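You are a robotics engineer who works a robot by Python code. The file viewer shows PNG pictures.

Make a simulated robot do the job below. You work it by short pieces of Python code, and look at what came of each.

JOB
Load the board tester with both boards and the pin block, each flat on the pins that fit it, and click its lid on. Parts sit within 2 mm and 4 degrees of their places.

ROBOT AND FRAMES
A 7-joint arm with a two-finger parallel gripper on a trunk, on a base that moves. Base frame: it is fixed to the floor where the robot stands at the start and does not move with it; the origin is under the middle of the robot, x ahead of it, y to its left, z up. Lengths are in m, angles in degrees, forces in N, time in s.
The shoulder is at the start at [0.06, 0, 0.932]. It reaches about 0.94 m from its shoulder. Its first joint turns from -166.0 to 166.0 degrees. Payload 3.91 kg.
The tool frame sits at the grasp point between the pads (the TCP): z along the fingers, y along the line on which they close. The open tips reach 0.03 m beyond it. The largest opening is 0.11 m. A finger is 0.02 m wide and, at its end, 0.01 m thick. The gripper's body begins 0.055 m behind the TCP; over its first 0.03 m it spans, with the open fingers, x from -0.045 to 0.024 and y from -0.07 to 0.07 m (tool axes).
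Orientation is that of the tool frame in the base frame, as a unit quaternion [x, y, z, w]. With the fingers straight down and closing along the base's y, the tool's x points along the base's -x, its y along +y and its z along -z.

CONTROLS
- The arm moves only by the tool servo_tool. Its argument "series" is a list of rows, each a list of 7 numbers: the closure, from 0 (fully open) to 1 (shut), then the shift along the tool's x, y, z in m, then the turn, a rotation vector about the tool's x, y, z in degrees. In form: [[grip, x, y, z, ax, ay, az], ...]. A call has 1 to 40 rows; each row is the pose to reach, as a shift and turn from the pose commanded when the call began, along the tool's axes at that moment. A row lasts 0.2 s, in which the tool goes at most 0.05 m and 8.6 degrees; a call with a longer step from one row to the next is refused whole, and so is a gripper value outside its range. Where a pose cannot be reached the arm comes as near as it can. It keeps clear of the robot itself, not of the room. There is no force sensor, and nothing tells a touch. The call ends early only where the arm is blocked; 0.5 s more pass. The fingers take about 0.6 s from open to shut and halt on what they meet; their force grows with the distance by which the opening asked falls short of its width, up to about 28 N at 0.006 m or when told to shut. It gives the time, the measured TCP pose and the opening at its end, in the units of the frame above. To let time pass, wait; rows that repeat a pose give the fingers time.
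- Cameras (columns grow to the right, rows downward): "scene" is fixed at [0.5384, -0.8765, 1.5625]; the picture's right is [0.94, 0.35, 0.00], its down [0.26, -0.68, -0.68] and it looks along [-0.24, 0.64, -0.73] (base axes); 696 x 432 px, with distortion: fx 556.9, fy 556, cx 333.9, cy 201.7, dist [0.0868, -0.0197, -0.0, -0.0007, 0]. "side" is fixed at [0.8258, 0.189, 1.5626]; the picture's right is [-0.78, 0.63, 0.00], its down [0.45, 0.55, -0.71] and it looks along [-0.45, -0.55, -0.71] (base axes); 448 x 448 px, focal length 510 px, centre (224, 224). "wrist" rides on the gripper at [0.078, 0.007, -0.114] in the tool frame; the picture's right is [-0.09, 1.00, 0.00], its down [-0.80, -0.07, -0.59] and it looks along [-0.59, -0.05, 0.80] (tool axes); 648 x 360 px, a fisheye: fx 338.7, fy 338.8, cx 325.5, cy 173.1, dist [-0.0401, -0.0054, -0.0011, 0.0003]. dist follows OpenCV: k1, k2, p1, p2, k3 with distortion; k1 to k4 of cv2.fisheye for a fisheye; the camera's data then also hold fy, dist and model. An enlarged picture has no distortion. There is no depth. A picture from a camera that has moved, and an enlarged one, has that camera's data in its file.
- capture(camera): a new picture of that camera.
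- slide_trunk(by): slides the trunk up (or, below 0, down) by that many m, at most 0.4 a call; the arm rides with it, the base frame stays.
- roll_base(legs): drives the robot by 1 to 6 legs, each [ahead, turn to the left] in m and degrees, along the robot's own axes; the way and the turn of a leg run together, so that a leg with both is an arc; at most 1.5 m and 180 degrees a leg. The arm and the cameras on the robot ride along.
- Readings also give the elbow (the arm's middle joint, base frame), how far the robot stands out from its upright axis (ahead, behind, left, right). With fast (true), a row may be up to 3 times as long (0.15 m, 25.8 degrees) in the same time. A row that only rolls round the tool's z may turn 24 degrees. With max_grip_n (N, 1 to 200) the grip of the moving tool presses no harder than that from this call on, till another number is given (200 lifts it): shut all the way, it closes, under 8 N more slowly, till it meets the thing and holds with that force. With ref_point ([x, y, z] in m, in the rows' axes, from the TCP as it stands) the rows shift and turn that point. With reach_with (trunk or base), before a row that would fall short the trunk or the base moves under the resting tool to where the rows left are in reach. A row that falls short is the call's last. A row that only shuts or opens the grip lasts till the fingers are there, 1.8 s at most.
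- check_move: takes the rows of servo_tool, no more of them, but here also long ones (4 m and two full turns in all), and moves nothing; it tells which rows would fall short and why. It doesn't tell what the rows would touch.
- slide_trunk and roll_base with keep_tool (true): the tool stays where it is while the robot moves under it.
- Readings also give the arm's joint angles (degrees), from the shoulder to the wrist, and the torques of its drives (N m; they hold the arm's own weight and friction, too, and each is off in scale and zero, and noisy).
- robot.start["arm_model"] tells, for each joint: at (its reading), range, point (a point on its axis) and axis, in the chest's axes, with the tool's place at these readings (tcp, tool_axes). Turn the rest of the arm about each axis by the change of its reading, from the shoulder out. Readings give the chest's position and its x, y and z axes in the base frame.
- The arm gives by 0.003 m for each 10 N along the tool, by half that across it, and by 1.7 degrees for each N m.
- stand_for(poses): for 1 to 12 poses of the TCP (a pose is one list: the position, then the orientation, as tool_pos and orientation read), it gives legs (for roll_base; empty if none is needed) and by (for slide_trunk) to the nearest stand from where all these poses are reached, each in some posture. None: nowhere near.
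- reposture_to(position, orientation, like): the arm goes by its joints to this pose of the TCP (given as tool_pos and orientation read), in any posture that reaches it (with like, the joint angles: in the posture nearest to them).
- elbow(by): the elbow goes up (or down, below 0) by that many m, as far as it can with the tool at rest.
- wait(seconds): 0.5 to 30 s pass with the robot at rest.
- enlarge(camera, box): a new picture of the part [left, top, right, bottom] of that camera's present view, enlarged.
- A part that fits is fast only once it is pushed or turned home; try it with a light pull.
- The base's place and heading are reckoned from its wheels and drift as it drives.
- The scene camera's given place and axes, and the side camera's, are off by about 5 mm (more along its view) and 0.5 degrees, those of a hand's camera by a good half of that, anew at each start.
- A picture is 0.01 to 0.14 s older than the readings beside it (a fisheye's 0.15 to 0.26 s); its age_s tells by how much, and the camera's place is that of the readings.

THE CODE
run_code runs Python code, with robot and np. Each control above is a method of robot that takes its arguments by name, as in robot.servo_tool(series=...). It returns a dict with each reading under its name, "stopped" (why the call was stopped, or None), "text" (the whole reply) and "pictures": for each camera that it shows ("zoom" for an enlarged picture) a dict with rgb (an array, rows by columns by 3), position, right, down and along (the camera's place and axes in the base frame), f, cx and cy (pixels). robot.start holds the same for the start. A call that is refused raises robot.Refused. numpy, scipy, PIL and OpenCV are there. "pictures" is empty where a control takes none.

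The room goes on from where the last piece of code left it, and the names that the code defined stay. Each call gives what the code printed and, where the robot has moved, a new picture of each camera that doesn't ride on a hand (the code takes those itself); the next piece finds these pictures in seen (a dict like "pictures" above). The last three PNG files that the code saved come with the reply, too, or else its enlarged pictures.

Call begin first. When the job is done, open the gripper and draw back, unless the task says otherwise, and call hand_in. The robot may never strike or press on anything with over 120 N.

Request:
begin()

```text
The code runs in /workdir/runs/start0.
time: 0.0
tool_pos: [-0.0271, -0.4126, 1.0815]
orientation: [0.0, 1.0, 0.0, 0.0]
grip_width: 0.1099
joint angles: [108.6, 4.8, 7.2, 94.6, -0.6, 80.6, -101.3]
joint torques: [-0.2, -11.33, 0.27, -8.17, -0.02, 0.06, 0.01]
elbow: [0.0429, -0.0666, 1.3079]
trunk travel left (down, up): [-0.377, 0.233]
robot x, y, heading: [0.0011, 0.0015, -0.2]
stands out: [0.25, 0.25, 0.258, 0.482]
chest position: [0.0002, 0.0003, 0.9318]
chest axes: [[1.0, 0.0, 0.0], [0.0, 1.0, 0.0], [0.0, 0.0, 1.0]]
at 0 s; pictures: scene, side
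```

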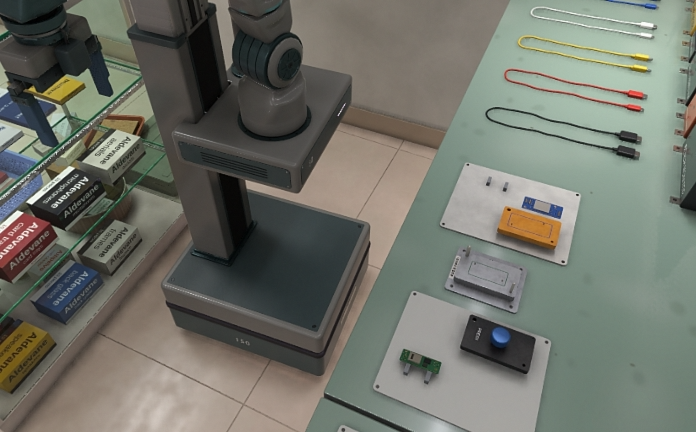

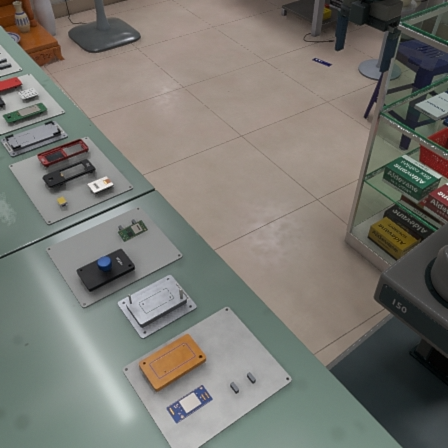

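```python
print(robot.start.keys())
for k,v in robot.start.items():
    if k not in('pictures','text'): print(k,v)
for c,p in robot.start['pictures'].items():
    print(c,{k:v for k,v in p.items() if k!='rgb'})
a=robot.enlarge(camera='scene',box=[430,230,550,320])
b=robot.enlarge(camera='scene',box=[430,155,590,275])
c=robot.enlarge(camera='scene',box=[380,290,560,410])
print(a['text'])
```

```text
dict_keys(['stopped', 'text', 'time', 'tool_pos', 'orientation', 'grip_width', 'joint angles', 'joint torques', 'elbow', 'trunk travel left (down, up)', 'robot x, y, heading', 'stands out', 'chest position', 'chest axes', 'pictures', 'arm_model'])
stopped None
time 0.0
tool_pos [-0.0271, -0.4126, 1.0815]
orientation [0.0, 1.0, 0.0, 0.0]
grip_width 0.1099
joint angles [108.6, 4.8, 7.2, 94.6, -0.6, 80.6, -101.3]
joint torques [-0.2, -11.33, 0.27, -8.17, -0.02, 0.06, 0.01]
elbow [0.0429, -0.0666, 1.3079]
trunk travel left (down, up) [-0.377, 0.233]
robot x, y, heading [0.0011, 0.0015, -0.2]
stands out [0.25, 0.25, 0.258, 0.482]
chest position [0.0002, 0.0003, 0.9318]
chest axes [[1.0, 0.0, 0.0], [0.0, 1.0, 0.0], [0.0, 0.0, 1.0]]
arm_model {'at': [108.59, 4.84, 7.22, 94.64, -0.61, 80.55, -101.3], 'range': [[-164.0, 164.0], [-84.0, 118.0], [-147.0, 147.0], [2.0, 147.0], [-164.0, 164.0], [-115.0, 115.0], [-172.0, 172.0]], 'point': [[0.06, 0.0, -0.1599], [0.06, 0.0, 0.0001], [0.057, -0.0091, 0.1137], [0.0424, -0.0673, 0.3755], [0.0192, -0.1816, 0.3945], [-0.0268, -0.4118, 0.3554], [-0.0268, -0.4118, 0.2854]], 'axis': [[0.0, 0.0, -1.0], [0.9478, -0.3188, 0.0], [-0.0269, -0.0799, 0.9964], [0.9802, -0.1976, 0.0106], [-0.1932, -0.9673, -0.164], [0.9806, -0.1959, 0.0], [0.0, -0.0001, -1.0]], 'slides': [False, False, False, False, False, False, False], 'tcp': [-0.0268, -0.4119, 0.1504], 'tool_axes':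 [[-1.0, -0.0001, 0.0], [-0.0001, 1.0, -0.0001], [0.0, -0.0001, -1.0]]}
scene {'position': array([ 0.5384, -0.8765,  1.5625]), 'right': array([0.9352, 0.354 , 0.    ]), 'down': array([ 0.2583, -0.6824, -0.6839]), 'along': array([-0.2421,  0.6396, -0.7296]), 'f': 556.9, 'cx': 333.9, 'cy': 201.7, 'fy': 556.0, 'dist': array([ 0.0868, -0.0197, -0.    , -0.0007,  0.    ]), 'model': 'radial', 'age_s': 0.117}
wrist {'position': array([-0.1054, -0.4043,  1.1964]), 'right': array([ 8.780e-02,  9.961e-01, -5.000e-04]), 'down': array([ 0.8016, -0.0704,  0.5937]), 'along': array([ 0.5913, -0.0526, -0.8047]), 'f': 338.7, 'cx': 325.5, 'cy': 173.1, 'fy': 338.8, 'dist': array([-0.0401, -0.0054, -0.0011,  0.0003]), 'model': 'fisheye', 'age_s': 0.237}
side {'position': array([0.8258, 0.189 , 1.5626]), 'right': array([-0.7756,  0.6312,  0.    ]), 'down': array([ 0.4462,  0.5483, -0.7073]), 'along': array([-0.4465, -0.5486, -0.7069]), 'f': 510.3, 'cx': 224.0, 'cy': 224.0, 'age_s': 0.093}
4.83 times; it has an f, cx and cy of its own
at 0 s; pictures: 002_zoom.png, 003_zoom.png, 004_zoom.png
```

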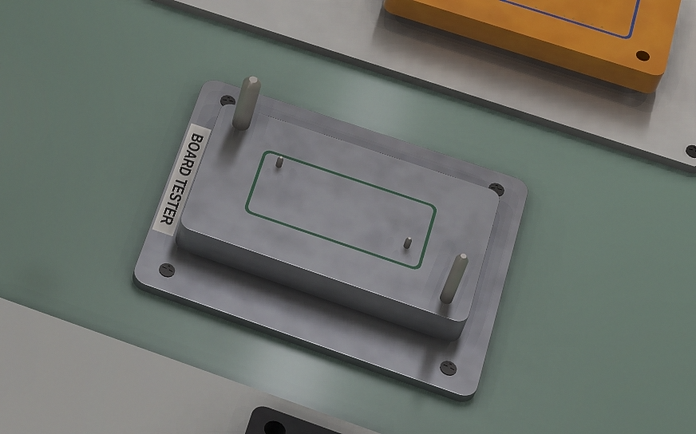

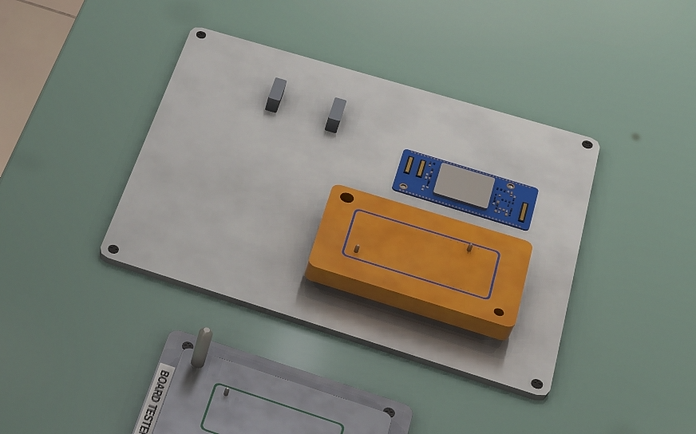

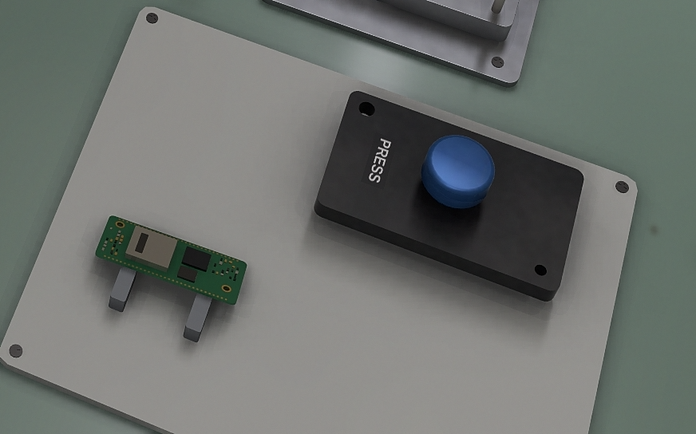

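```python
a=robot.enlarge(camera='side',box=[110,265,205,345])
b=robot.enlarge(camera='side',box=[130,320,270,440])
c=robot.enlarge(camera='side',box=[65,205,165,305])
print(a['pictures']['zoom']['rgb'].shape)
```

```text
(448, 448, 3)
at 0 s; pictures: 005_zoom.png, 006_zoom.png, 007_zoom.png
```

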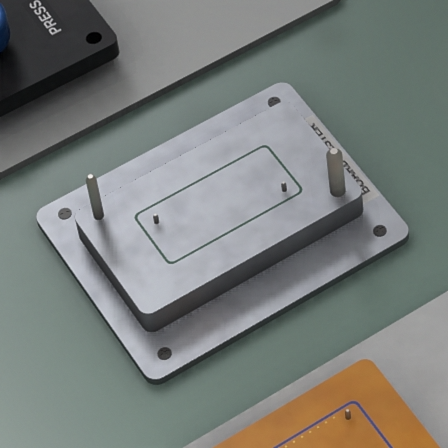

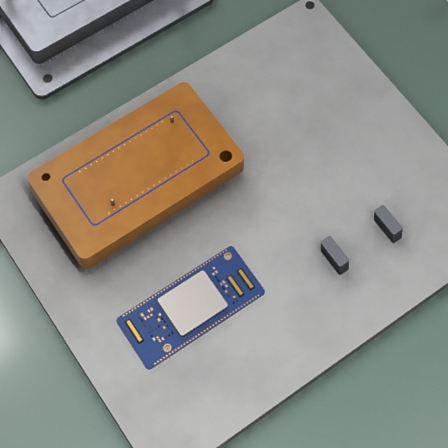

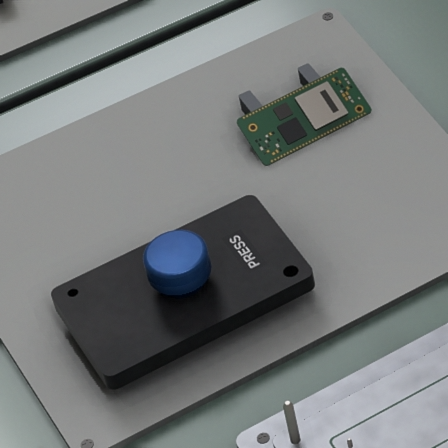

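```python
import cv2
from scipy.spatial.transform import Rotation as Rot
from PIL import Image
def Rcam(p): return np.array([p['right'],p['down'],p['along']]).T
def ray(p,u,v):
    fx=p['f']; fy=p.get('fy',fx) or fx
    K=np.array([[fx,0,p['cx']],[0,fy,p['cy']],[0,0,1.]])
    pt=np.array([[[u,v]]],float)
    m=p.get('model',None)
    if m=='fisheye': xy=cv2.fisheye.undistortPoints(pt,K,np.array(p['dist'],float).reshape(4,1))[0,0]
    elif m=='radial': xy=cv2.undistortPoints(pt,K,np.array(p['dist'],float))[0,0]
    else: xy=np.array([(u-p['cx'])/fx,(v-p['cy'])/fy])
    d=Rcam(p)@np.array([xy[0],xy[1],1.]); return np.array(p['position']),d/np.linalg.norm(d)
def onz(p,u,v,z):
    o,d=ray(p,u,v); return o+d*(z-o[2])/d[2]
def tri(rays):
    A=np.zeros((3,3));b=np.zeros(3)
    for o,d in rays:
        M=np.eye(3)-np.outer(d,d);A+=M;b+=M@o
    x=np.linalg.solve(A,b)
    return x,[round(float(np.linalg.norm(np.cross(x-o,d)))*1000,2) for o,d in rays]
def proj(p,X):
    X=np.atleast_2d(X); c=(X-np.array(p['position']))@Rcam(p)
    fx=p['f']; fy=p.get('fy',fx) or fx
    K=np.array([[fx,0,p['cx']],[0,fy,p['cy']],[0,0,1.]]); m=p.get('model',None)
    if m=='fisheye': return cv2.fisheye.projectPoints(c.reshape(-1,1,3),np.zeros(3),np.zeros(3),K,np.array(p['dist'],float))[0][:,0]
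    if m=='radial': return cv2.projectPoints(c.reshape(-1,1,3),np.zeros(3),np.zeros(3),K,np.array(p['dist'],float))[0][:,0]
    return np.c_[c[:,0]/c[:,2]*fx+p['cx'],c[:,1]/c[:,2]*fy+p['cy']]
np.set_printoptions(precision=4,suppress=True,linewidth=150)
def Z(cam,box): return robot.enlarge(camera=cam,box=box)['pictures']['zoom']
s1=Z('scene',[430,230,550,320]); s2=Z('scene',[430,155,590,275]); s3=Z('scene',[380,290,560,410])
d1=a['pictures']['zoom'];d2=b['pictures']['zoom'];d3=c['pictures']['zoom']
print({k:v for k,v in s1.items() if k!='rgb'})
for n,(p,u,v),(q,u2,v2) in [('bigpost top',(s1,253,79),(d1,334,151)),('smallpost top',(s1,464,257),(d1,91,176)),('pin1',(s1,280,158),(d1,284,184)),('pin2',(s1,409,239),(d1,156,216)),
  ('screw',(s1,167,270),(d1,274,102)),('screw',(s1,448,368),(d1,65,214)),('screw',(s1,496,189),(d1,164,353)),
  ('or big',(s2,347,197),(d2,226,156)),('or small',(s2,499,312),(d2,46,177)),('blue h1',(s2,403,187),(d2,227,256)),('blue h2',(s2,511,185),(d2,167,348)),
  ('tray hole',(s2,113,249),(d2,310,5)),
  ('lid big',(s3,367,108),(d3,291,271)),('lid small',(s3,540,270),(d3,73,292)),('knob',(s3,459,165),(d3,177,255)),('g1',(s3,120,224),(d3,359,109)),('g2',(s3,226,289),(d3,253,127)),('tray',(s3,15,351),(d3,328,16))]:
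    print(n,*tri([ray(p,u,v),ray(q,u2,v2)]))
```

```text
{'position': array([ 0.5384, -0.8765,  1.5625]), 'right': array([0.9352, 0.354 , 0.    ]), 'down': array([ 0.2583, -0.6824, -0.6839]), 'along': array([-0.2421,  0.6396, -0.7296]), 'f': 2692.5, 'cx': -399.3, 'cy': -135.4, 'age_s': 0.117}
bigpost top [ 0.5424 -0.2774  0.8628] [0.5, 0.5]
smallpost top [ 0.6177 -0.3242  0.8623] [1.28, 1.28]
pin1 [ 0.5576 -0.2902  0.8425] [0.55, 0.55]
pin2 [ 0.6026 -0.3079  0.8426] [0.91, 0.91]
screw [ 0.532  -0.3359  0.8266] [0.65, 0.65]
screw [ 0.6237 -0.3412  0.8267] [0.99, 0.99]
screw [ 0.6282 -0.2656  0.828 ] [0.7, 0.7]
or big [ 0.5895 -0.1601  0.8476] [0.35, 0.35]
or small [ 0.6647 -0.2066  0.8471] [0.86, 0.86]
blue h1 [ 0.6157 -0.1256  0.8296] [0.22, 0.22]
blue h2 [ 0.665  -0.1065  0.8308] [0.37, 0.37]
tray hole [ 0.4911 -0.2144  0.8277] [0.07, 0.07]
lid big [ 0.5755 -0.3944  0.8439] [1.05, 1.05]
lid small [ 0.6507 -0.4414  0.8436] [1.41, 1.41]
knob [ 0.6127 -0.4178  0.86  ] [1.3, 1.3]
g1 [ 0.4951 -0.4705  0.8271] [0.85, 0.85]
g2 [ 0.5407 -0.4856  0.8329] [1.24, 1.24]
tray [ 0.4718 -0.5342  0.8241] [1.03, 1.03]
at 0 s; pictures: 008_zoom.png, 009_zoom.png, 010_zoom.png
```

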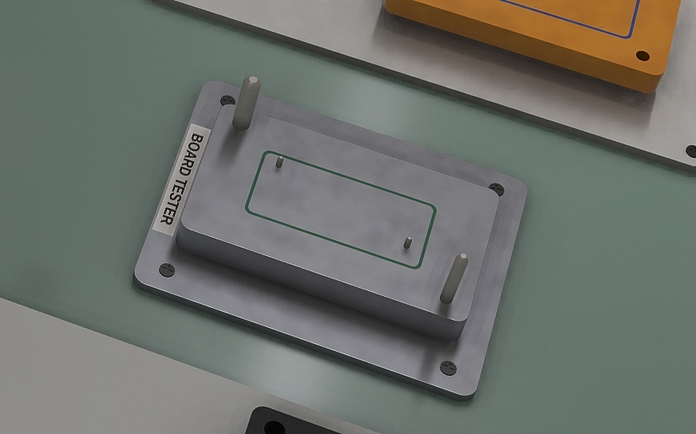

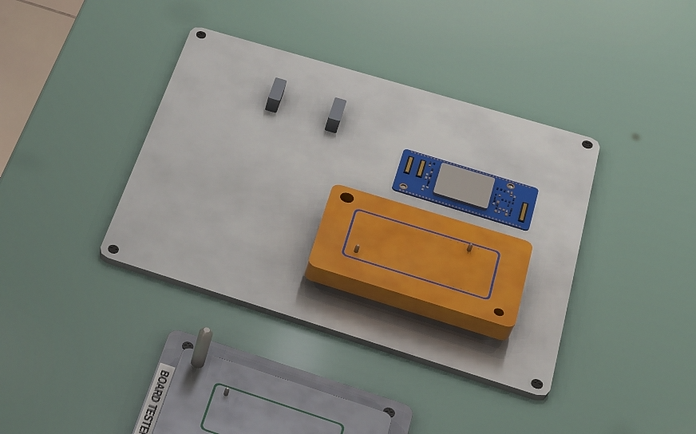

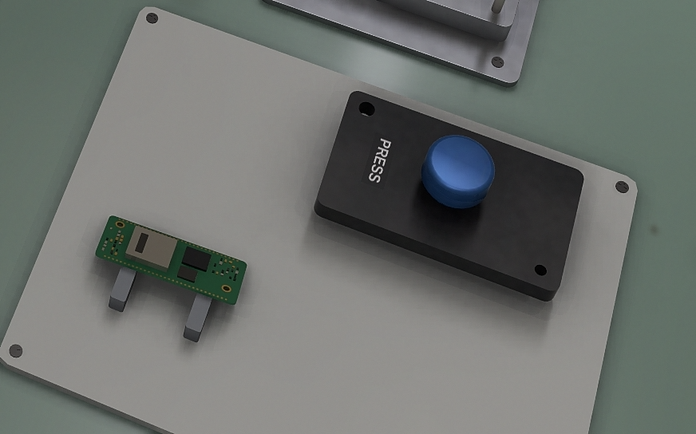

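```python
class S: pass
st=S(); st.r=robot.start
st.p=np.array(robot.start['tool_pos']); st.R=Rot.from_quat(robot.start['orientation']); st.g=0.0
R0=Rot.from_quat([0,1,0,0])
def Rd(yaw=0,pitch=0,roll=0):
    # yaw about base z, pitch about tool y, roll about tool x
    return Rot.from_euler('z',yaw,degrees=True)*R0*Rot.from_euler('y',pitch,degrees=True)*Rot.from_euler('x',roll,degrees=True)
def rows_to(p,R,g,step=0.04,astep=7,p0=None,R0_=None):
    p0=st.p if p0 is None else p0; Ra=st.R if R0_ is None else R0_
    dp=Ra.inv().apply(np.array(p)-p0); dr=(Ra.inv()*R).as_rotvec(degrees=True)
    n=int(max(1,np.ceil(np.linalg.norm(dp)/step),np.ceil(np.linalg.norm(dr)/astep)))
    return [[float(g)]+[float(x) for x in dp*i/n]+[float(x) for x in dr*i/n] for i in range(1,n+1)]
def show(r):
    Rm=Rot.from_quat(r['orientation'])
    print('t',r['time'],'pos',r['tool_pos'],'err mm',np.round((np.array(r['tool_pos'])-st.p)*1000,1),'rot err(base)',np.round((Rm*st.R.inv()).as_rotvec(degrees=True),2),'w',r['grip_width'],'stop',r['stopped'])
def mv(p=None,R=None,g=None,step=0.04,astep=7,hold=0,quiet=False,**kw):
    p=st.p.copy() if p is None else np.array(p,float); R=st.R if R is None else R; g=st.g if g is None else g
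    rows=rows_to(p,R,g,step,astep); rows+= [rows[-1]]*hold
    assert len(rows)<=40,len(rows)
    r=robot.servo_tool(series=rows,**kw)
    st.p=p; st.R=R; st.g=g; st.r=r
    if not quiet or r['stopped']: show(r)
    if r['stopped']: print(r['text'])
    return r
def cap(cam='wrist',name=None):
    p=robot.capture(camera=cam)['pictures'][cam]
    if name: Image.fromarray(p['rgb']).save(name)
    return p
rows=rows_to([0.5,-0.32,1.05],Rd(),0)
print(robot.check_move(series=rows)['text'])
r=mv([0.5,-0.32,1.05],Rd())
print(r['text'])
w=cap('wrist','w.png')
```

```text
every row is in reach
t 3.3 pos [0.5009, -0.3198, 1.0498] err mm [ 0.9  0.2 -0.2] rot err(base) [0.   0.11 0.  ] w 0.1099 stop None
time: 3.3
tool_pos: [0.5009, -0.3198, 1.0498]
orientation: [0.0, 1.0, 0.0, -0.001]
grip_width: 0.1099
joint angles: [56.7, 27.3, 32.4, 72.6, -14.4, 84.2, -25.7]
joint torques: [-0.11, -17.7, 2.43, -7.57, 0.08, -0.01, -0.03]
elbow: [0.1876, -0.1572, 1.2534]
joints allow a turn about the tool's z of: [210.0, -170.0]
trunk travel left (down, up): [-0.377, 0.233]
robot x, y, heading: [0.0011, 0.0015, -0.2]
stands out: [0.553, 0.25, 0.258, 0.39]
chest position: [0.0, 0.0003, 0.9316]
chest axes: [[1.0, 0.0001, 0.0003], [-0.0001, 1.0, 0.0], [-0.0003, 0.0, 1.0]]
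at 3 s; pictures: scene, side, w.png
```

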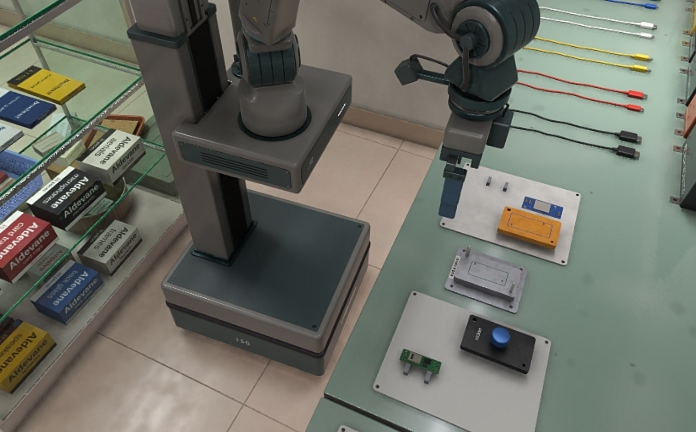

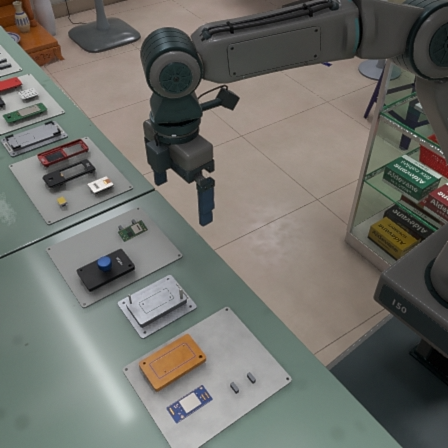

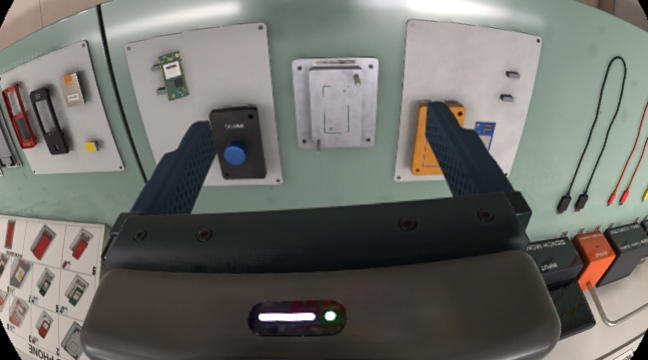

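```python
views={}
def WZ(X,half=54,name=None,key=None,aspect=1.8):
    # enlarged wrist view centred on world point X
    w=cap('wrist'); u,v=proj(w,np.array(X))[0]
    hh=half/aspect
    box=[int(round(u-half)),int(round(v-hh)),int(round(u+half)),int(round(v+hh))]
    box=[max(0,box[0]),max(0,box[1]),min(648,box[2]),min(360,box[3])]
    r=robot.enlarge(camera='wrist',box=box); z=r['pictures']['zoom']
    z=dict(z); z['tp']=np.array(st.r['tool_pos']); z['tq']=np.array(st.r['orientation']); z['wpos']=w['position']; z['wR']=Rcam(w)
    if name: Image.fromarray(z['rgb']).save(name)
    if key: views[key]=z
    return z
mv([0.56,-0.303,0.93],Rd(),hold=2)
w=cap('wrist','w.png')
z=WZ([0.58,-0.30,0.84],half=150,name='z1.png')
print({k:v for k,v in z.items() if k!='rgb'},z['rgb'].shape)
print({k:v for k,v in w.items() if k!='rgb'})
mv([0.50,-0.48,0.93],Rd(),hold=2)
z=WZ([0.52,-0.48,0.83],half=110,name='z2.png')
```

```text
t 5.0 pos [0.56, -0.3025, 0.9297] err mm [ 0.   0.5 -0.3] rot err(base) [0. 0. 0.] w 0.1099 stop None
{'position': array([ 0.4825, -0.2946,  1.0444]), 'right': array([0.088 , 0.9961, 0.0005]), 'down': array([ 0.8007, -0.0711,  0.5948]), 'along': array([ 0.5926, -0.0519, -0.8039]), 'f': 620.4, 'cx': 312.2, 'cy': 465.7, 'age_s': 0.235, 'tp': array([ 0.56  , -0.3025,  0.9297]), 'tq': array([0., 1., 0., 0.]), 'wpos': array([ 0.4825, -0.2946,  1.0444]), 'wR': array([[ 0.088 ,  0.8007,  0.5926],
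       [ 0.9961, -0.0711, -0.0519],
       [ 0.0005,  0.5948, -0.8039]])} (648, 648, 3)
{'position': array([ 0.4825, -0.2946,  1.0444]), 'right': array([0.088 , 0.9961, 0.0005]), 'down': array([ 0.8007, -0.0711,  0.5948]), 'along': array([ 0.5926, -0.0519, -0.8039]), 'f': 338.7, 'cx': 325.5, 'cy': 173.1, 'fy': 338.8, 'dist': array([-0.0401, -0.0054, -0.0011,  0.0003]), 'model': 'fisheye', 'age_s': 0.235}
t 6.6 pos [0.5001, -0.4813, 0.9306] err mm [ 0.1 -1.3  0.6] rot err(base) [0. 0. 0.] w 0.1099 stop None
at 7 s; pictures: scene, side, w.png, z1.png, z2.png
```

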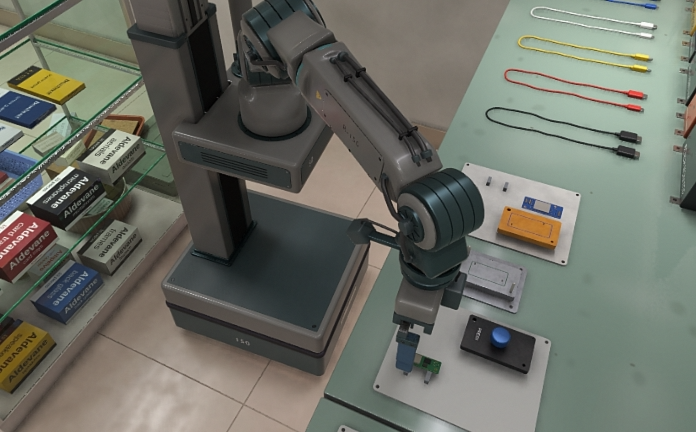

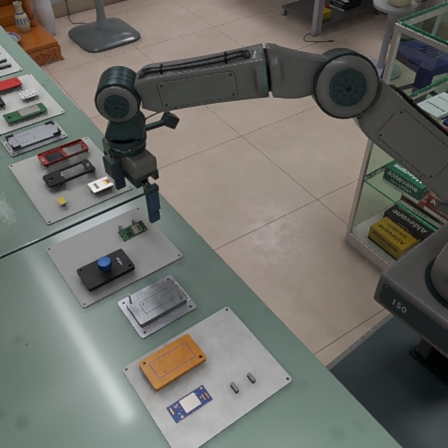

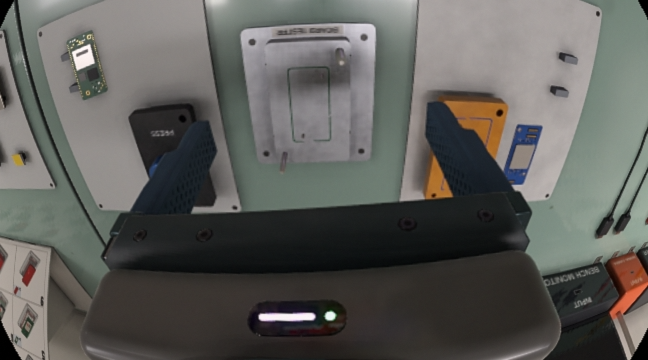

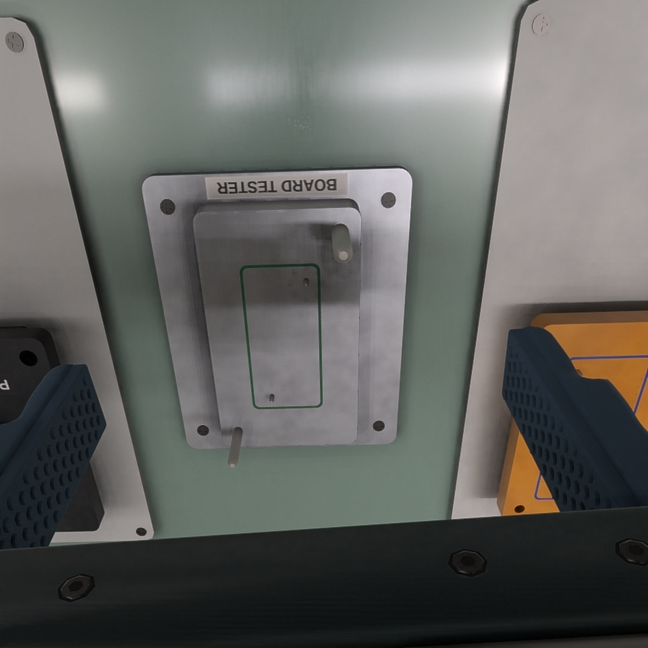

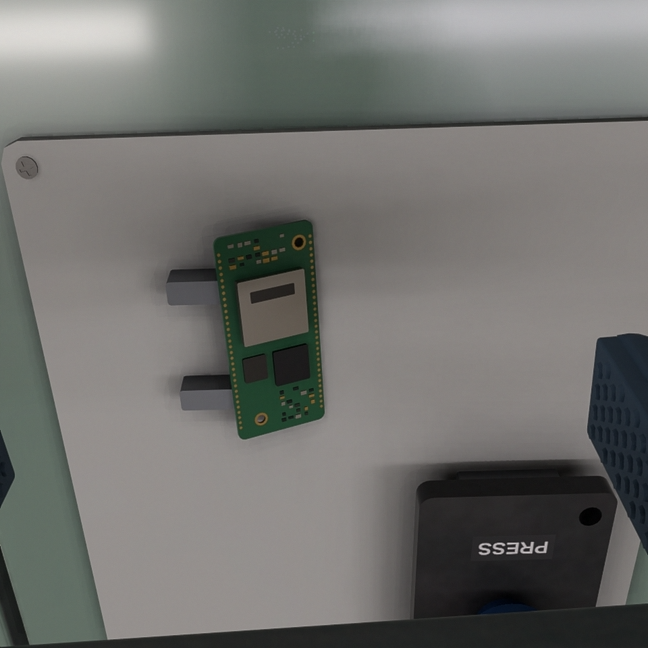

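```python
def pose_for(C,R,d=0.22,ang=22):
    loc=np.array([0.078-d*np.sin(np.radians(ang)),0.0,-0.114+d*np.cos(np.radians(ang))])
    return np.array(C)-R.apply(loc)
def lowest(p,R):
    pts=np.array([[sx*0.01,sy*0.065,0.03] for sx in(-1,1) for sy in(-1,1)]+[[x,y,-0.055] for x in(-0.045,0.024) for y in(-.07,.07)]+[[0.11,0,-0.1]])
    return (R.apply(pts)+p)[:,2].min()
def shot(key,X,half=70):
    w=cap('wrist'); u,v=proj(w,np.array(X))[0]
    u=int(round(u));v=int(round(v)); v=max(v,half); u=min(max(u,half),648-half)
    z=dict(robot.enlarge(camera='wrist',box=[u-half,v-half,u+half,v+half])['pictures']['zoom'])
    z['tp']=np.array(st.r['tool_pos']); z['tq']=np.array(st.r['orientation']); z['cp']=st.p.copy(); z['cq']=st.R.as_quat(); z['q']=st.r['joint angles']
    views[key]=z; return z
def montage(ims,name,cols=3,size=None):
    ims=[i['rgb'] if isinstance(i,dict) else i for i in ims]
    if size: ims=[cv2.resize(i,(size,int(size*i.shape[0]/i.shape[1])),interpolation=cv2.INTER_AREA) for i in ims]
    h=max(i.shape[0] for i in ims); w_=max(i.shape[1] for i in ims); n=len(ims); rws=(n+cols-1)//cols
    M=np.zeros((rws*h,cols*w_,3),np.uint8)
    for k,i in enumerate(ims): M[k//cols*h:k//cols*h+i.shape[0],k%cols*w_:k%cols*w_+i.shape[1]]=i
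    Image.fromarray(M).save(name)
C=np.array([0.578,-0.301,0.84])
mv([0.52,-0.40,0.97],Rd())
cal=[(0,0,0),(0,20,0),(0,-18,0),(0,0,18),(0,0,-18),(45,0,0),(85,0,0),(-45,0,0),(-85,0,0)]
for i,o in enumerate(cal):
    R=Rd(*o); p=pose_for(C,R,d=0.235)
    print(o,p,round(lowest(p,R),3))
for i,o in enumerate(cal):
    R=Rd(*o); p=pose_for(C,R,d=0.235)
    if lowest(p,R)<0.885: p[2]+=0.885-lowest(p,R)
    t=robot.check_move(series=rows_to(p,R,0))['text']
    if 'every row' not in t: print(o,t); continue
    mv(p,R,hold=3); shot('cal%d'%i,C,half=95)
montage([views[k] for k in views if k.startswith('cal')],'m.png',3,430)
```

```text
t 7.6 pos [0.521, -0.3993, 0.9694] err mm [ 1.   0.7 -0.6] rot err(base) [-0.11  0.    0.  ] w 0.1099 stop None
(0, 0, 0) [ 0.568  -0.301   0.9439] 0.914
(0, 20, 0) [ 0.6041 -0.301   0.9411] 0.909
(0, -18, 0) [ 0.5364 -0.301   0.9357] 0.904
(0, 0, 18) [ 0.568  -0.2689  0.9388] 0.89
(0, 0, -18) [ 0.568  -0.3331  0.9388] 0.89
(45, 0, 0) [ 0.5709 -0.3081  0.9439] 0.914
(85, 0, 0) [ 0.5771 -0.311   0.9439] 0.914
(-45, 0, 0) [ 0.5709 -0.2939  0.9439] 0.914
(-85, 0, 0) [ 0.5771 -0.291   0.9439] 0.914
t 8.8 pos [0.5668, -0.2991, 0.9434] err mm [-1.2  1.9 -0.5] rot err(base) [0. 0. 0.] w 0.1099 stop None
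t 10.1 pos [0.6039, -0.2998, 0.9417] err mm [-0.2  1.2  0.6] rot err(base) [ 0.21  0.04 -0.15] w 0.1099 stop None
t 12.0 pos [0.5364, -0.3, 0.9353] err mm [ 0.   1.  -0.4] rot err(base) [-0.02 -0.06  0.11] w 0.1099 stop None
t 13.5 pos [0.5683, -0.2683, 0.9398] err mm [0.3 0.6 1. ] rot err(base) [ 0.05 -0.11  0.02] w 0.1099 stop None
t 15.4 pos [0.5667, -0.3329, 0.939] err mm [-1.3  0.2  0.2] rot err(base) [0.06 0.1  0.13] w 0.1099 stop None
t 17.5 pos [0.5702, -0.3072, 0.9444] err mm [-0.7  0.9  0.5] rot err(base) [ 0.26 -0.02 -0.08] w 0.1099 stop None
t 19.4 pos [0.578, -0.3101, 0.9444] err mm [0.9 0.9 0.5] rot err(base) [-0.16  0.01  0.22] w 0.1099 stop None
t 23.9 pos [0.5706, -0.2929, 0.9442] err mm [-0.3  1.   0.3] rot err(base) [-0.11  0.04 -0.03] w 0.1099 stop None
t 25.8 pos [0.577, -0.2918, 0.9448] err mm [-0.1 -0.8  0.9] rot err(base) [ 0.08  0.08 -0.06] w 0.1099 stop None
at 26 s; pictures: scene, side, m.png
```

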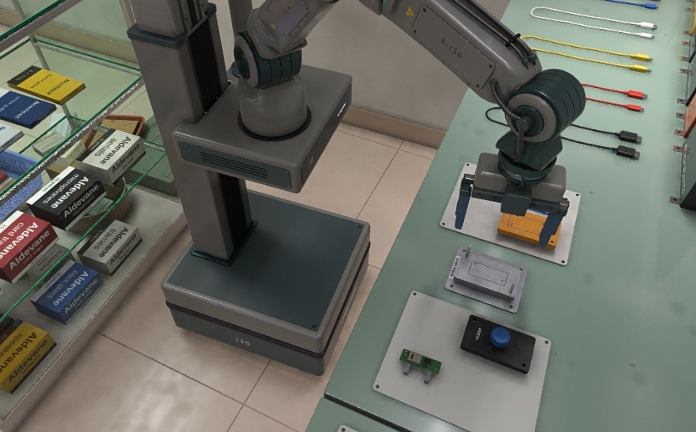

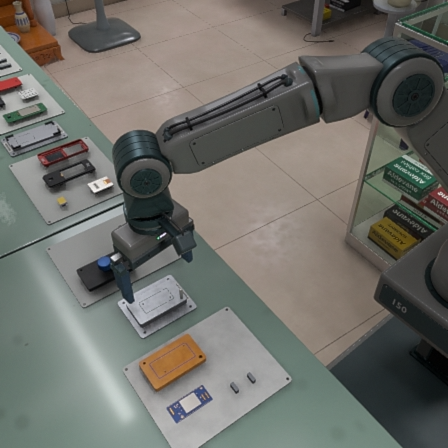

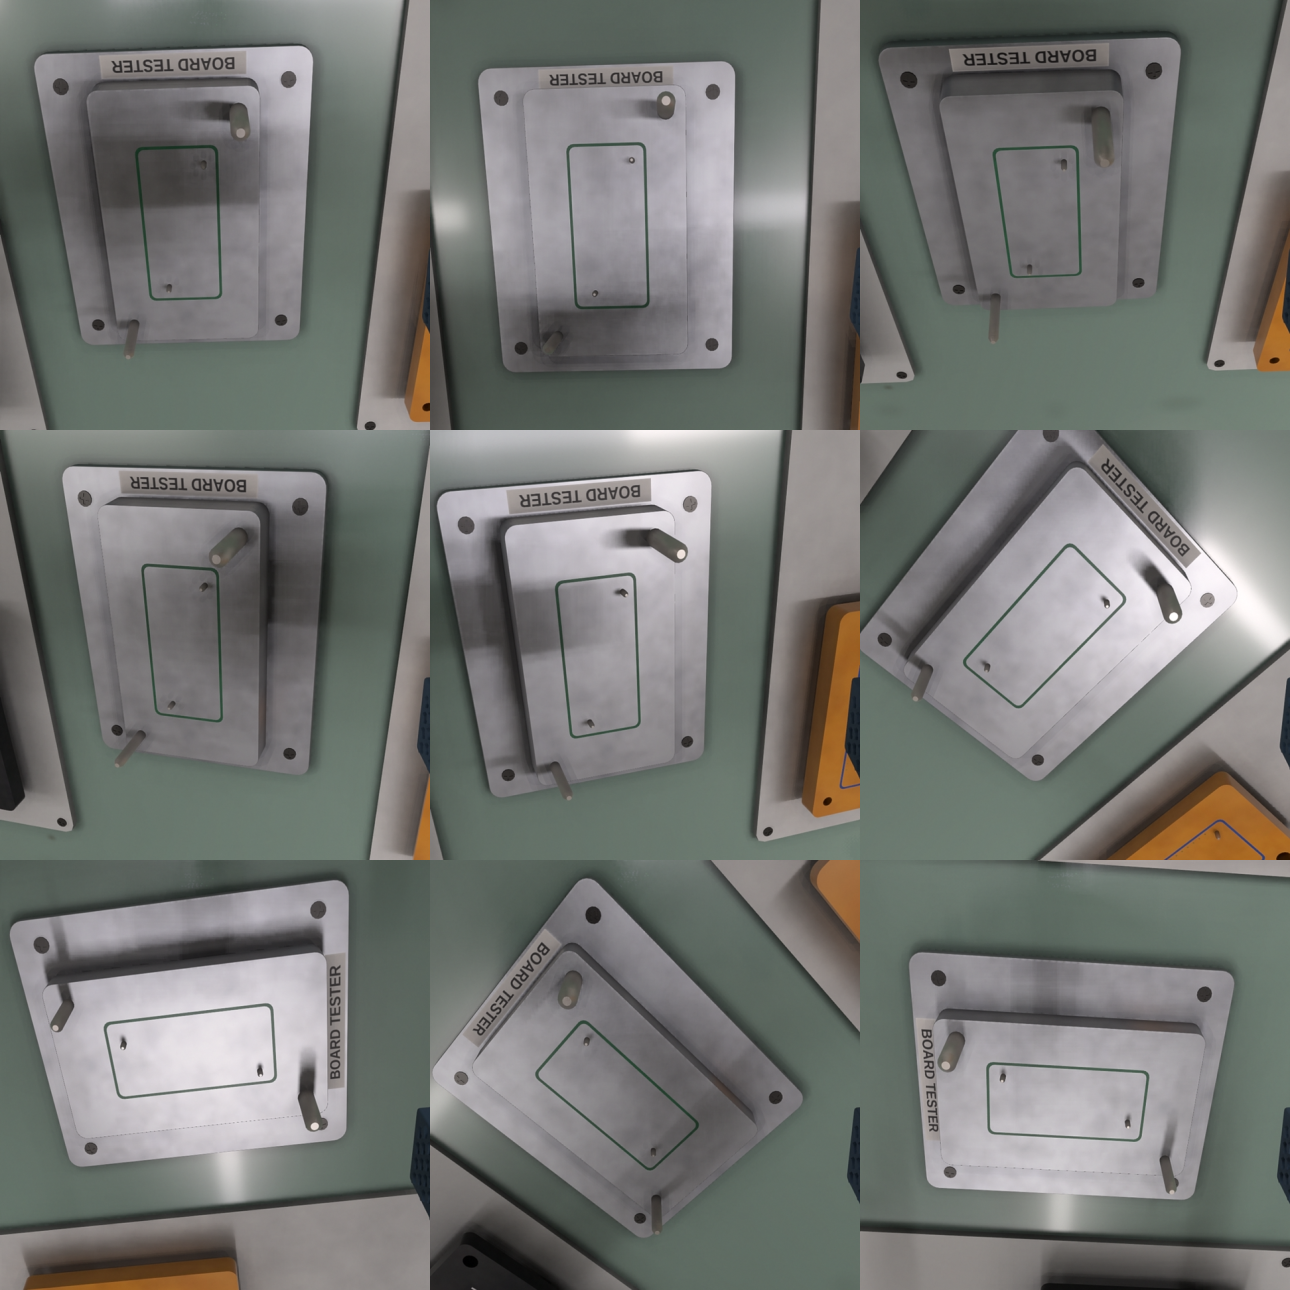

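```python
from scipy.optimize import least_squares
from scipy import ndimage as ndi
sc=648/430
clicks={ # A:(-x,-y) B:(-x,+y) C:(+x,+y) D:(+x,-y)
0:dict(sA=(61,86),sB=(288,79),sC=(281,320),sD=(98,325),tb=(240,132),ts=(130,355)),
1:dict(sA=(501,98),sB=(712,91),sC=(711,344),sD=(521,348),tb=(666,100)),
2:dict(sA=(908,79),sB=(1153,70),sC=(1138,283),sD=(958,289),tb=(1105,162)),
3:dict(sA=(85,498),sB=(300,506),sC=(289,753),sD=(117,730),tb=(217,560)),
4:dict(sA=(466,525),sB=(690,504),sC=(687,741),sD=(508,775),tb=(681,553)),
5:dict(sB=(1207,599),sC=(1037,760),sD=(884,639),tb=(1173,616)),
6:dict(sA=(318,909),sC=(90,1148),sD=(41,945),tb=(314,1126)),
7:dict(sA=(593,914),sB=(461,1078),sC=(640,1218),sD=(775,1097),tb=(567,1001)),
8:dict(sA=(938,978),sB=(950,1172),sD=(1204,994),tb=(945,1065))}
def gray(z): return z['rgb'].astype(float).mean(2)
def ellipse_refine(g,u,v,r,sign=1,n=48,iters=3,rng=(0.55,1.5)):
    # sign=+1: dark inside; radial edge search then ellipse fit
    gs=ndi.gaussian_filter(g,0.7); a=b=r; ang=0
    for it in range(iters):
        th=np.linspace(0,2*np.pi,n,endpoint=False)
        ca,sa=np.cos(ang),np.sin(ang)
        ex=a*np.cos(th)*ca-b*np.sin(th)*sa; ey=a*np.cos(th)*sa+b*np.sin(th)*ca
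        s=np.linspace(*(rng if it==0 else (0.75,1.25)),61)
        X=u+ex[:,None]*s;Y=v+ey[:,None]*s
        I=ndi.map_coordinates(gs,[Y,X],order=3,mode='nearest'); D=sign*np.gradient(I,axis=1)
        k=D.argmax(1); P=np.c_[X[np.arange(n),k],Y[np.arange(n),k]].astype(np.float32)
        keep=np.ones(n,bool)
        for j in range(3):
            (u2,v2),(A,B),an=cv2.fitEllipse(P[keep]); an=np.radians(an)
            q=(P-[u2,v2])@np.array([[np.cos(an),-np.sin(an)],[np.sin(an),np.cos(an)]])
            e=(np.hypot(q[:,0]/(A/2),q[:,1]/(B/2))-1)*np.sqrt(A*B)/2
            keep=np.abs(e)<max(0.25,2.5*np.median(np.abs(e)))
        u,v,a,b,ang=u2,v2,A/2,B/2,an
    return np.array([u,v]),(a,b),float(np.std(e[keep]))
obs={}
for i,cl in clicks.items():
    z=views['cal%d'%i]; g=gray(z); obs[i]={}
    for k,(u,v) in cl.items():
        u=(u%430+.5)*sc-.5; v=(v%430+.5)*sc-.5
        if k=='ts': continue
        if k[0]=='s':
            X=onz(z,u,v,0.827); r=0.003*z['f']/((X-z['position'])@z['along'])
            c_,ab,e=ellipse_refine(g,u,v,r,1)
        else: c_,ab,e=ellipse_refine(g,u,v,6.3,-1)
        if np.linalg.norm(c_-[u,v])<2.5 and e<0.3: obs[i][k]=c_
        else: print('bad',i,k,c_-[u,v],ab,e)
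def outline_corners(z,col='g'):
    im=z['rgb'].astype(float)
    s=(im[...,1]-(im[...,0]+im[...,2])/2)/(im.mean(2)+10)
    return s
for k in ['sA','sB','sC','sD','tb']:
    print(k,*tri([ray(views['cal%d'%i],*obs[i][k]) for i in obs if k in obs[i]]))
```

```text
sA [ 0.5332 -0.3297  0.8165] [19.49, 20.14, 19.01, 20.68, 19.45, 12.67, 52.83, 55.97]
sB [ 0.5295 -0.2888  0.8809] [11.18, 17.73, 23.95, 26.34, 8.46, 5.2, 29.17, 24.32]
sC [ 0.6062 -0.2904  0.865 ] [9.46, 13.17, 17.85, 20.06, 5.62, 2.83, 13.84, 39.5]
sD [ 0.6296 -0.3385  0.809 ] [18.12, 19.29, 18.09, 21.51, 16.07, 13.39, 7.95, 54.74, 56.94]
tb [ 0.5427 -0.2902  0.8609] [0.53, 1.31, 1.04, 0.52, 3.15, 2.41, 5.17, 2.97, 5.6]
at 26 s; pictures: none, as the robot has not moved
```

```python
for i in (7,8):
    m={'sA':'sB','sB':'sA','sC':'sD','sD':'sC','tb':'tb'}
    obs[i]={m[k]:v for k,v in obs[i].items()}
names=['sA','sB','sC','sD','tb']
for k in names:
    print(k,*tri([ray(views['cal%d'%i],*obs[i][k]) for i in obs if k in obs[i]]))
# nominal mount
for i in range(9):
    z=views['cal%d'%i]; Rt=Rot.from_quat(z['tq'])
    print(Rt.inv().apply(z['position']-z['tp']),(Rt.inv()*Rot.from_matrix(Rcam(z))).as_rotvec(degrees=True),z['tq'],z['f'],z['cx'],z['cy'])
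```

```text
sA [ 0.5321 -0.3468  0.8266] [0.63, 1.28, 0.79, 0.86, 3.07, 5.63, 2.73, 5.36]
sB [ 0.5363 -0.2737  0.8257] [0.79, 1.23, 0.56, 0.75, 3.19, 3.17, 2.48, 5.68]
sC [ 0.626  -0.2788  0.8257] [0.5, 1.37, 0.88, 0.8, 3.08, 2.34, 5.36, 2.84, 5.55]
sD [ 0.6219 -0.3526  0.8266] [0.56, 1.02, 1.62, 0.32, 2.36, 1.72, 5.29, 3.29]
tb [ 0.5427 -0.2902  0.8609] [0.53, 1.31, 1.04, 0.52, 3.15, 2.41, 5.17, 2.97, 5.6]
[ 0.0777  0.0072 -0.1144] [-27.6092 -30.3001  91.4504] [0. 1. 0. 0.] 1002.4 329.4 593.6
[ 0.077   0.0063 -0.1144] [-27.49   -30.0409  91.4524] [ 0.001  0.985  0.002 -0.174] 1002.4 325.9 593.4
[ 0.077   0.0084 -0.1142] [-27.5729 -30.2811  91.4625] [-0.001  0.988  0.     0.157] 1002.4 329.4 593.6
[ 0.0779  0.007  -0.1149] [-27.7098 -30.2732  91.5048] [ 0.     0.988 -0.156  0.001] 1002.4 321.8 593.4
[ 0.0752  0.0069 -0.1147] [-27.5334 -30.2043  91.5472] [-0.001  0.988  0.157 -0.001] 1002.4 318.2 593.6
[ 0.0768  0.0065 -0.1144] [-27.6152 -30.093   91.4108] [-0.382  0.924  0.002  0.001] 1002.4 325.9 593.4
[ 0.0774  0.0063 -0.1152] [-27.6309 -30.2014  91.5434] [-0.677  0.736 -0.001 -0.001] 1002.4 311.1 594.1
[ 0.0765  0.007  -0.115 ] [-27.5572 -30.2112  91.4792] [ 0.383  0.924 -0.001  0.   ] 1002.4 321.8 593.4
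[ 0.079   0.0082 -0.1146] [-27.402  -30.2266  91.3472] [ 0.676  0.737  0.    -0.001] 1002.4 321.8 593.4
at 26 s; pictures: none, as the robot has not moved
```

```python
m_p0=np.array([0.0772,0.007,-0.1146]); m_R0=Rot.from_rotvec([-27.58,-30.2,91.47],degrees=True)
def toolpose(z,src):
    if src=='cmd': return z['cp'],Rot.from_quat(z['cq'])
    if src=='meas': return z['tp'],Rot.from_quat(z['tq'])
    Rt=Rot.from_matrix(Rcam(z))*m_R0.inv(); return z['position']-Rt.apply(m_p0),Rt
def camfrom(z,tp,Rt,mp,mR):
    Rc=(Rt*mR).as_matrix(); q=dict(z); q['position']=tp+Rt.apply(mp); q['right'],q['down'],q['along']=Rc.T; return q
X0=np.array([tri([ray(views['cal%d'%i],*obs[i][k]) for i in obs if k in obs[i]])[0] for k in names])
for src in ['cmd','meas','cam']:
    def res(x):
        mp=m_p0+x[:3]; mR=m_R0*Rot.from_rotvec(x[3:6]); X=x[6:].reshape(-1,3); out=[]
        for i in obs:
            z=views['cal%d'%i]; q=camfrom(z,*toolpose(z,src),mp,mR)
            for j,k in enumerate(names):
                if k in obs[i]: out+=list(proj(q,X[j])[0]-obs[i][k])
        return np.array(out)
    s=least_squares(res,np.r_[np.zeros(6),X0.ravel()],x_scale=1e-3)
    print(src,'rms px',np.sqrt(np.mean(s.fun**2)),s.x[:3]*1000,np.degrees(s.x[3:6]));print(s.x[6:].reshape(-1,3))
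r=robot.capture(camera='wrist'); print(r['text']); print(r.keys())
r=robot.wait(seconds=0.5); print(r['tool_pos'],r['orientation'],st.r['tool_pos'],st.r['orientation'])
print(cap()['position'],views['cal8']['position'])
```

```text
cmd rms px 2.7051412600059463 [  6201.0207    756.2083 -15209.1741] [-0.0306  0.044   0.3457]
[[-2.7172 -3.414  -0.3647]
 [-2.3686  1.839  -0.4185]
 [ 3.9929  1.4317 -0.4104]
 [ 3.6339 -3.8352 -0.3651]
 [-1.9689  0.6315  2.1004]]
meas rms px 1.3144557669917047 [ 37.4295   8.0568 -86.5054] [-0.0506 -0.0053  0.5193]
[[ 0.5122 -0.3617  0.8158]
 [ 0.5191 -0.2577  0.816 ]
 [ 0.6451 -0.2662  0.8158]
 [ 0.6383 -0.3702  0.8152]
 [ 0.5271 -0.2816  0.8651]]
cam rms px 2.2646002686225053 [ 125.0191   16.7823 -299.5395] [-0.1431  0.3366  0.0652]
[[ 0.4683 -0.4052  0.7998]
 [ 0.4785 -0.2285  0.7989]
 [ 0.6925 -0.2407  0.7989]
 [ 0.6817 -0.4177  0.8003]
 [ 0.4923 -0.2691  0.8826]]
taken
dict_keys(['stopped', 'text', 'taken', 'pictures'])
[0.5769, -0.2918, 0.9448] [0.675, 0.738, 0.0, -0.001] [0.577, -0.2918, 0.9448] [0.676, 0.737, 0.0, -0.001]
[ 0.5783 -0.2126  1.0595] [ 0.5785 -0.2125  1.0595]
at 26 s; pictures: scene, side
```

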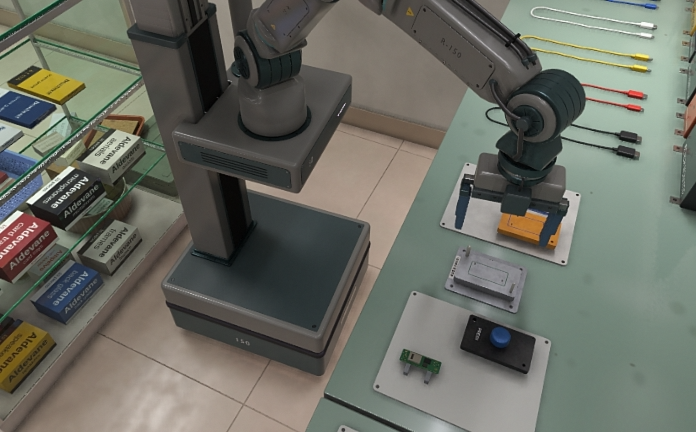

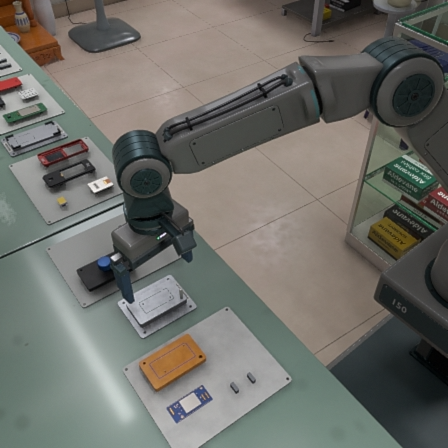

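```python
mv([0.568,-0.301,0.96],Rd())
tr=[[0.568,-0.25,0.95],[0.568,-0.36,0.95],[0.60,-0.301,1.02],[0.545,-0.301,1.02],[0.578,-0.305,0.915],[0.60,-0.32,0.94]]
for i,p in enumerate(tr):
    mv(p,Rd(),hold=3); shot('cal%d'%(9+i),C,half=95)
montage([views['cal%d'%k] for k in range(9,15)],'m.png',3,430)
```

```text
t 29.4 pos [0.568, -0.3016, 0.9622] err mm [ 0.  -0.6  2.2] rot err(base) [-0.11  0.    0.11] w 0.1099 stop None
t 30.4 pos [0.5684, -0.2484, 0.9516] err mm [0.4 1.6 1.6] rot err(base) [ 0.    0.   -0.11] w 0.1099 stop None
t 31.9 pos [0.569, -0.3604, 0.9516] err mm [ 1.  -0.4  1.6] rot err(base) [ 0.    0.   -0.11] w 0.1099 stop None
t 33.2 pos [0.6011, -0.3007, 1.019] err mm [ 1.1  0.3 -1. ] rot err(base) [ 0.    0.   -0.11] w 0.1099 stop None
t 34.3 pos [0.546, -0.3009, 1.0206] err mm [1.  0.1 0.6] rot err(base) [ 0.    0.   -0.11] w 0.1099 stop None
t 35.7 pos [0.5777, -0.3045, 0.9151] err mm [-0.3  0.5  0.1] rot err(base) [ 0.    0.   -0.11] w 0.1099 stop None
t 36.5 pos [0.5985, -0.3203, 0.941] err mm [-1.5 -0.3  1. ] rot err(base) [0.   0.11 0.  ] w 0.1099 stop None
at 37 s; pictures: scene, side, m.png
```

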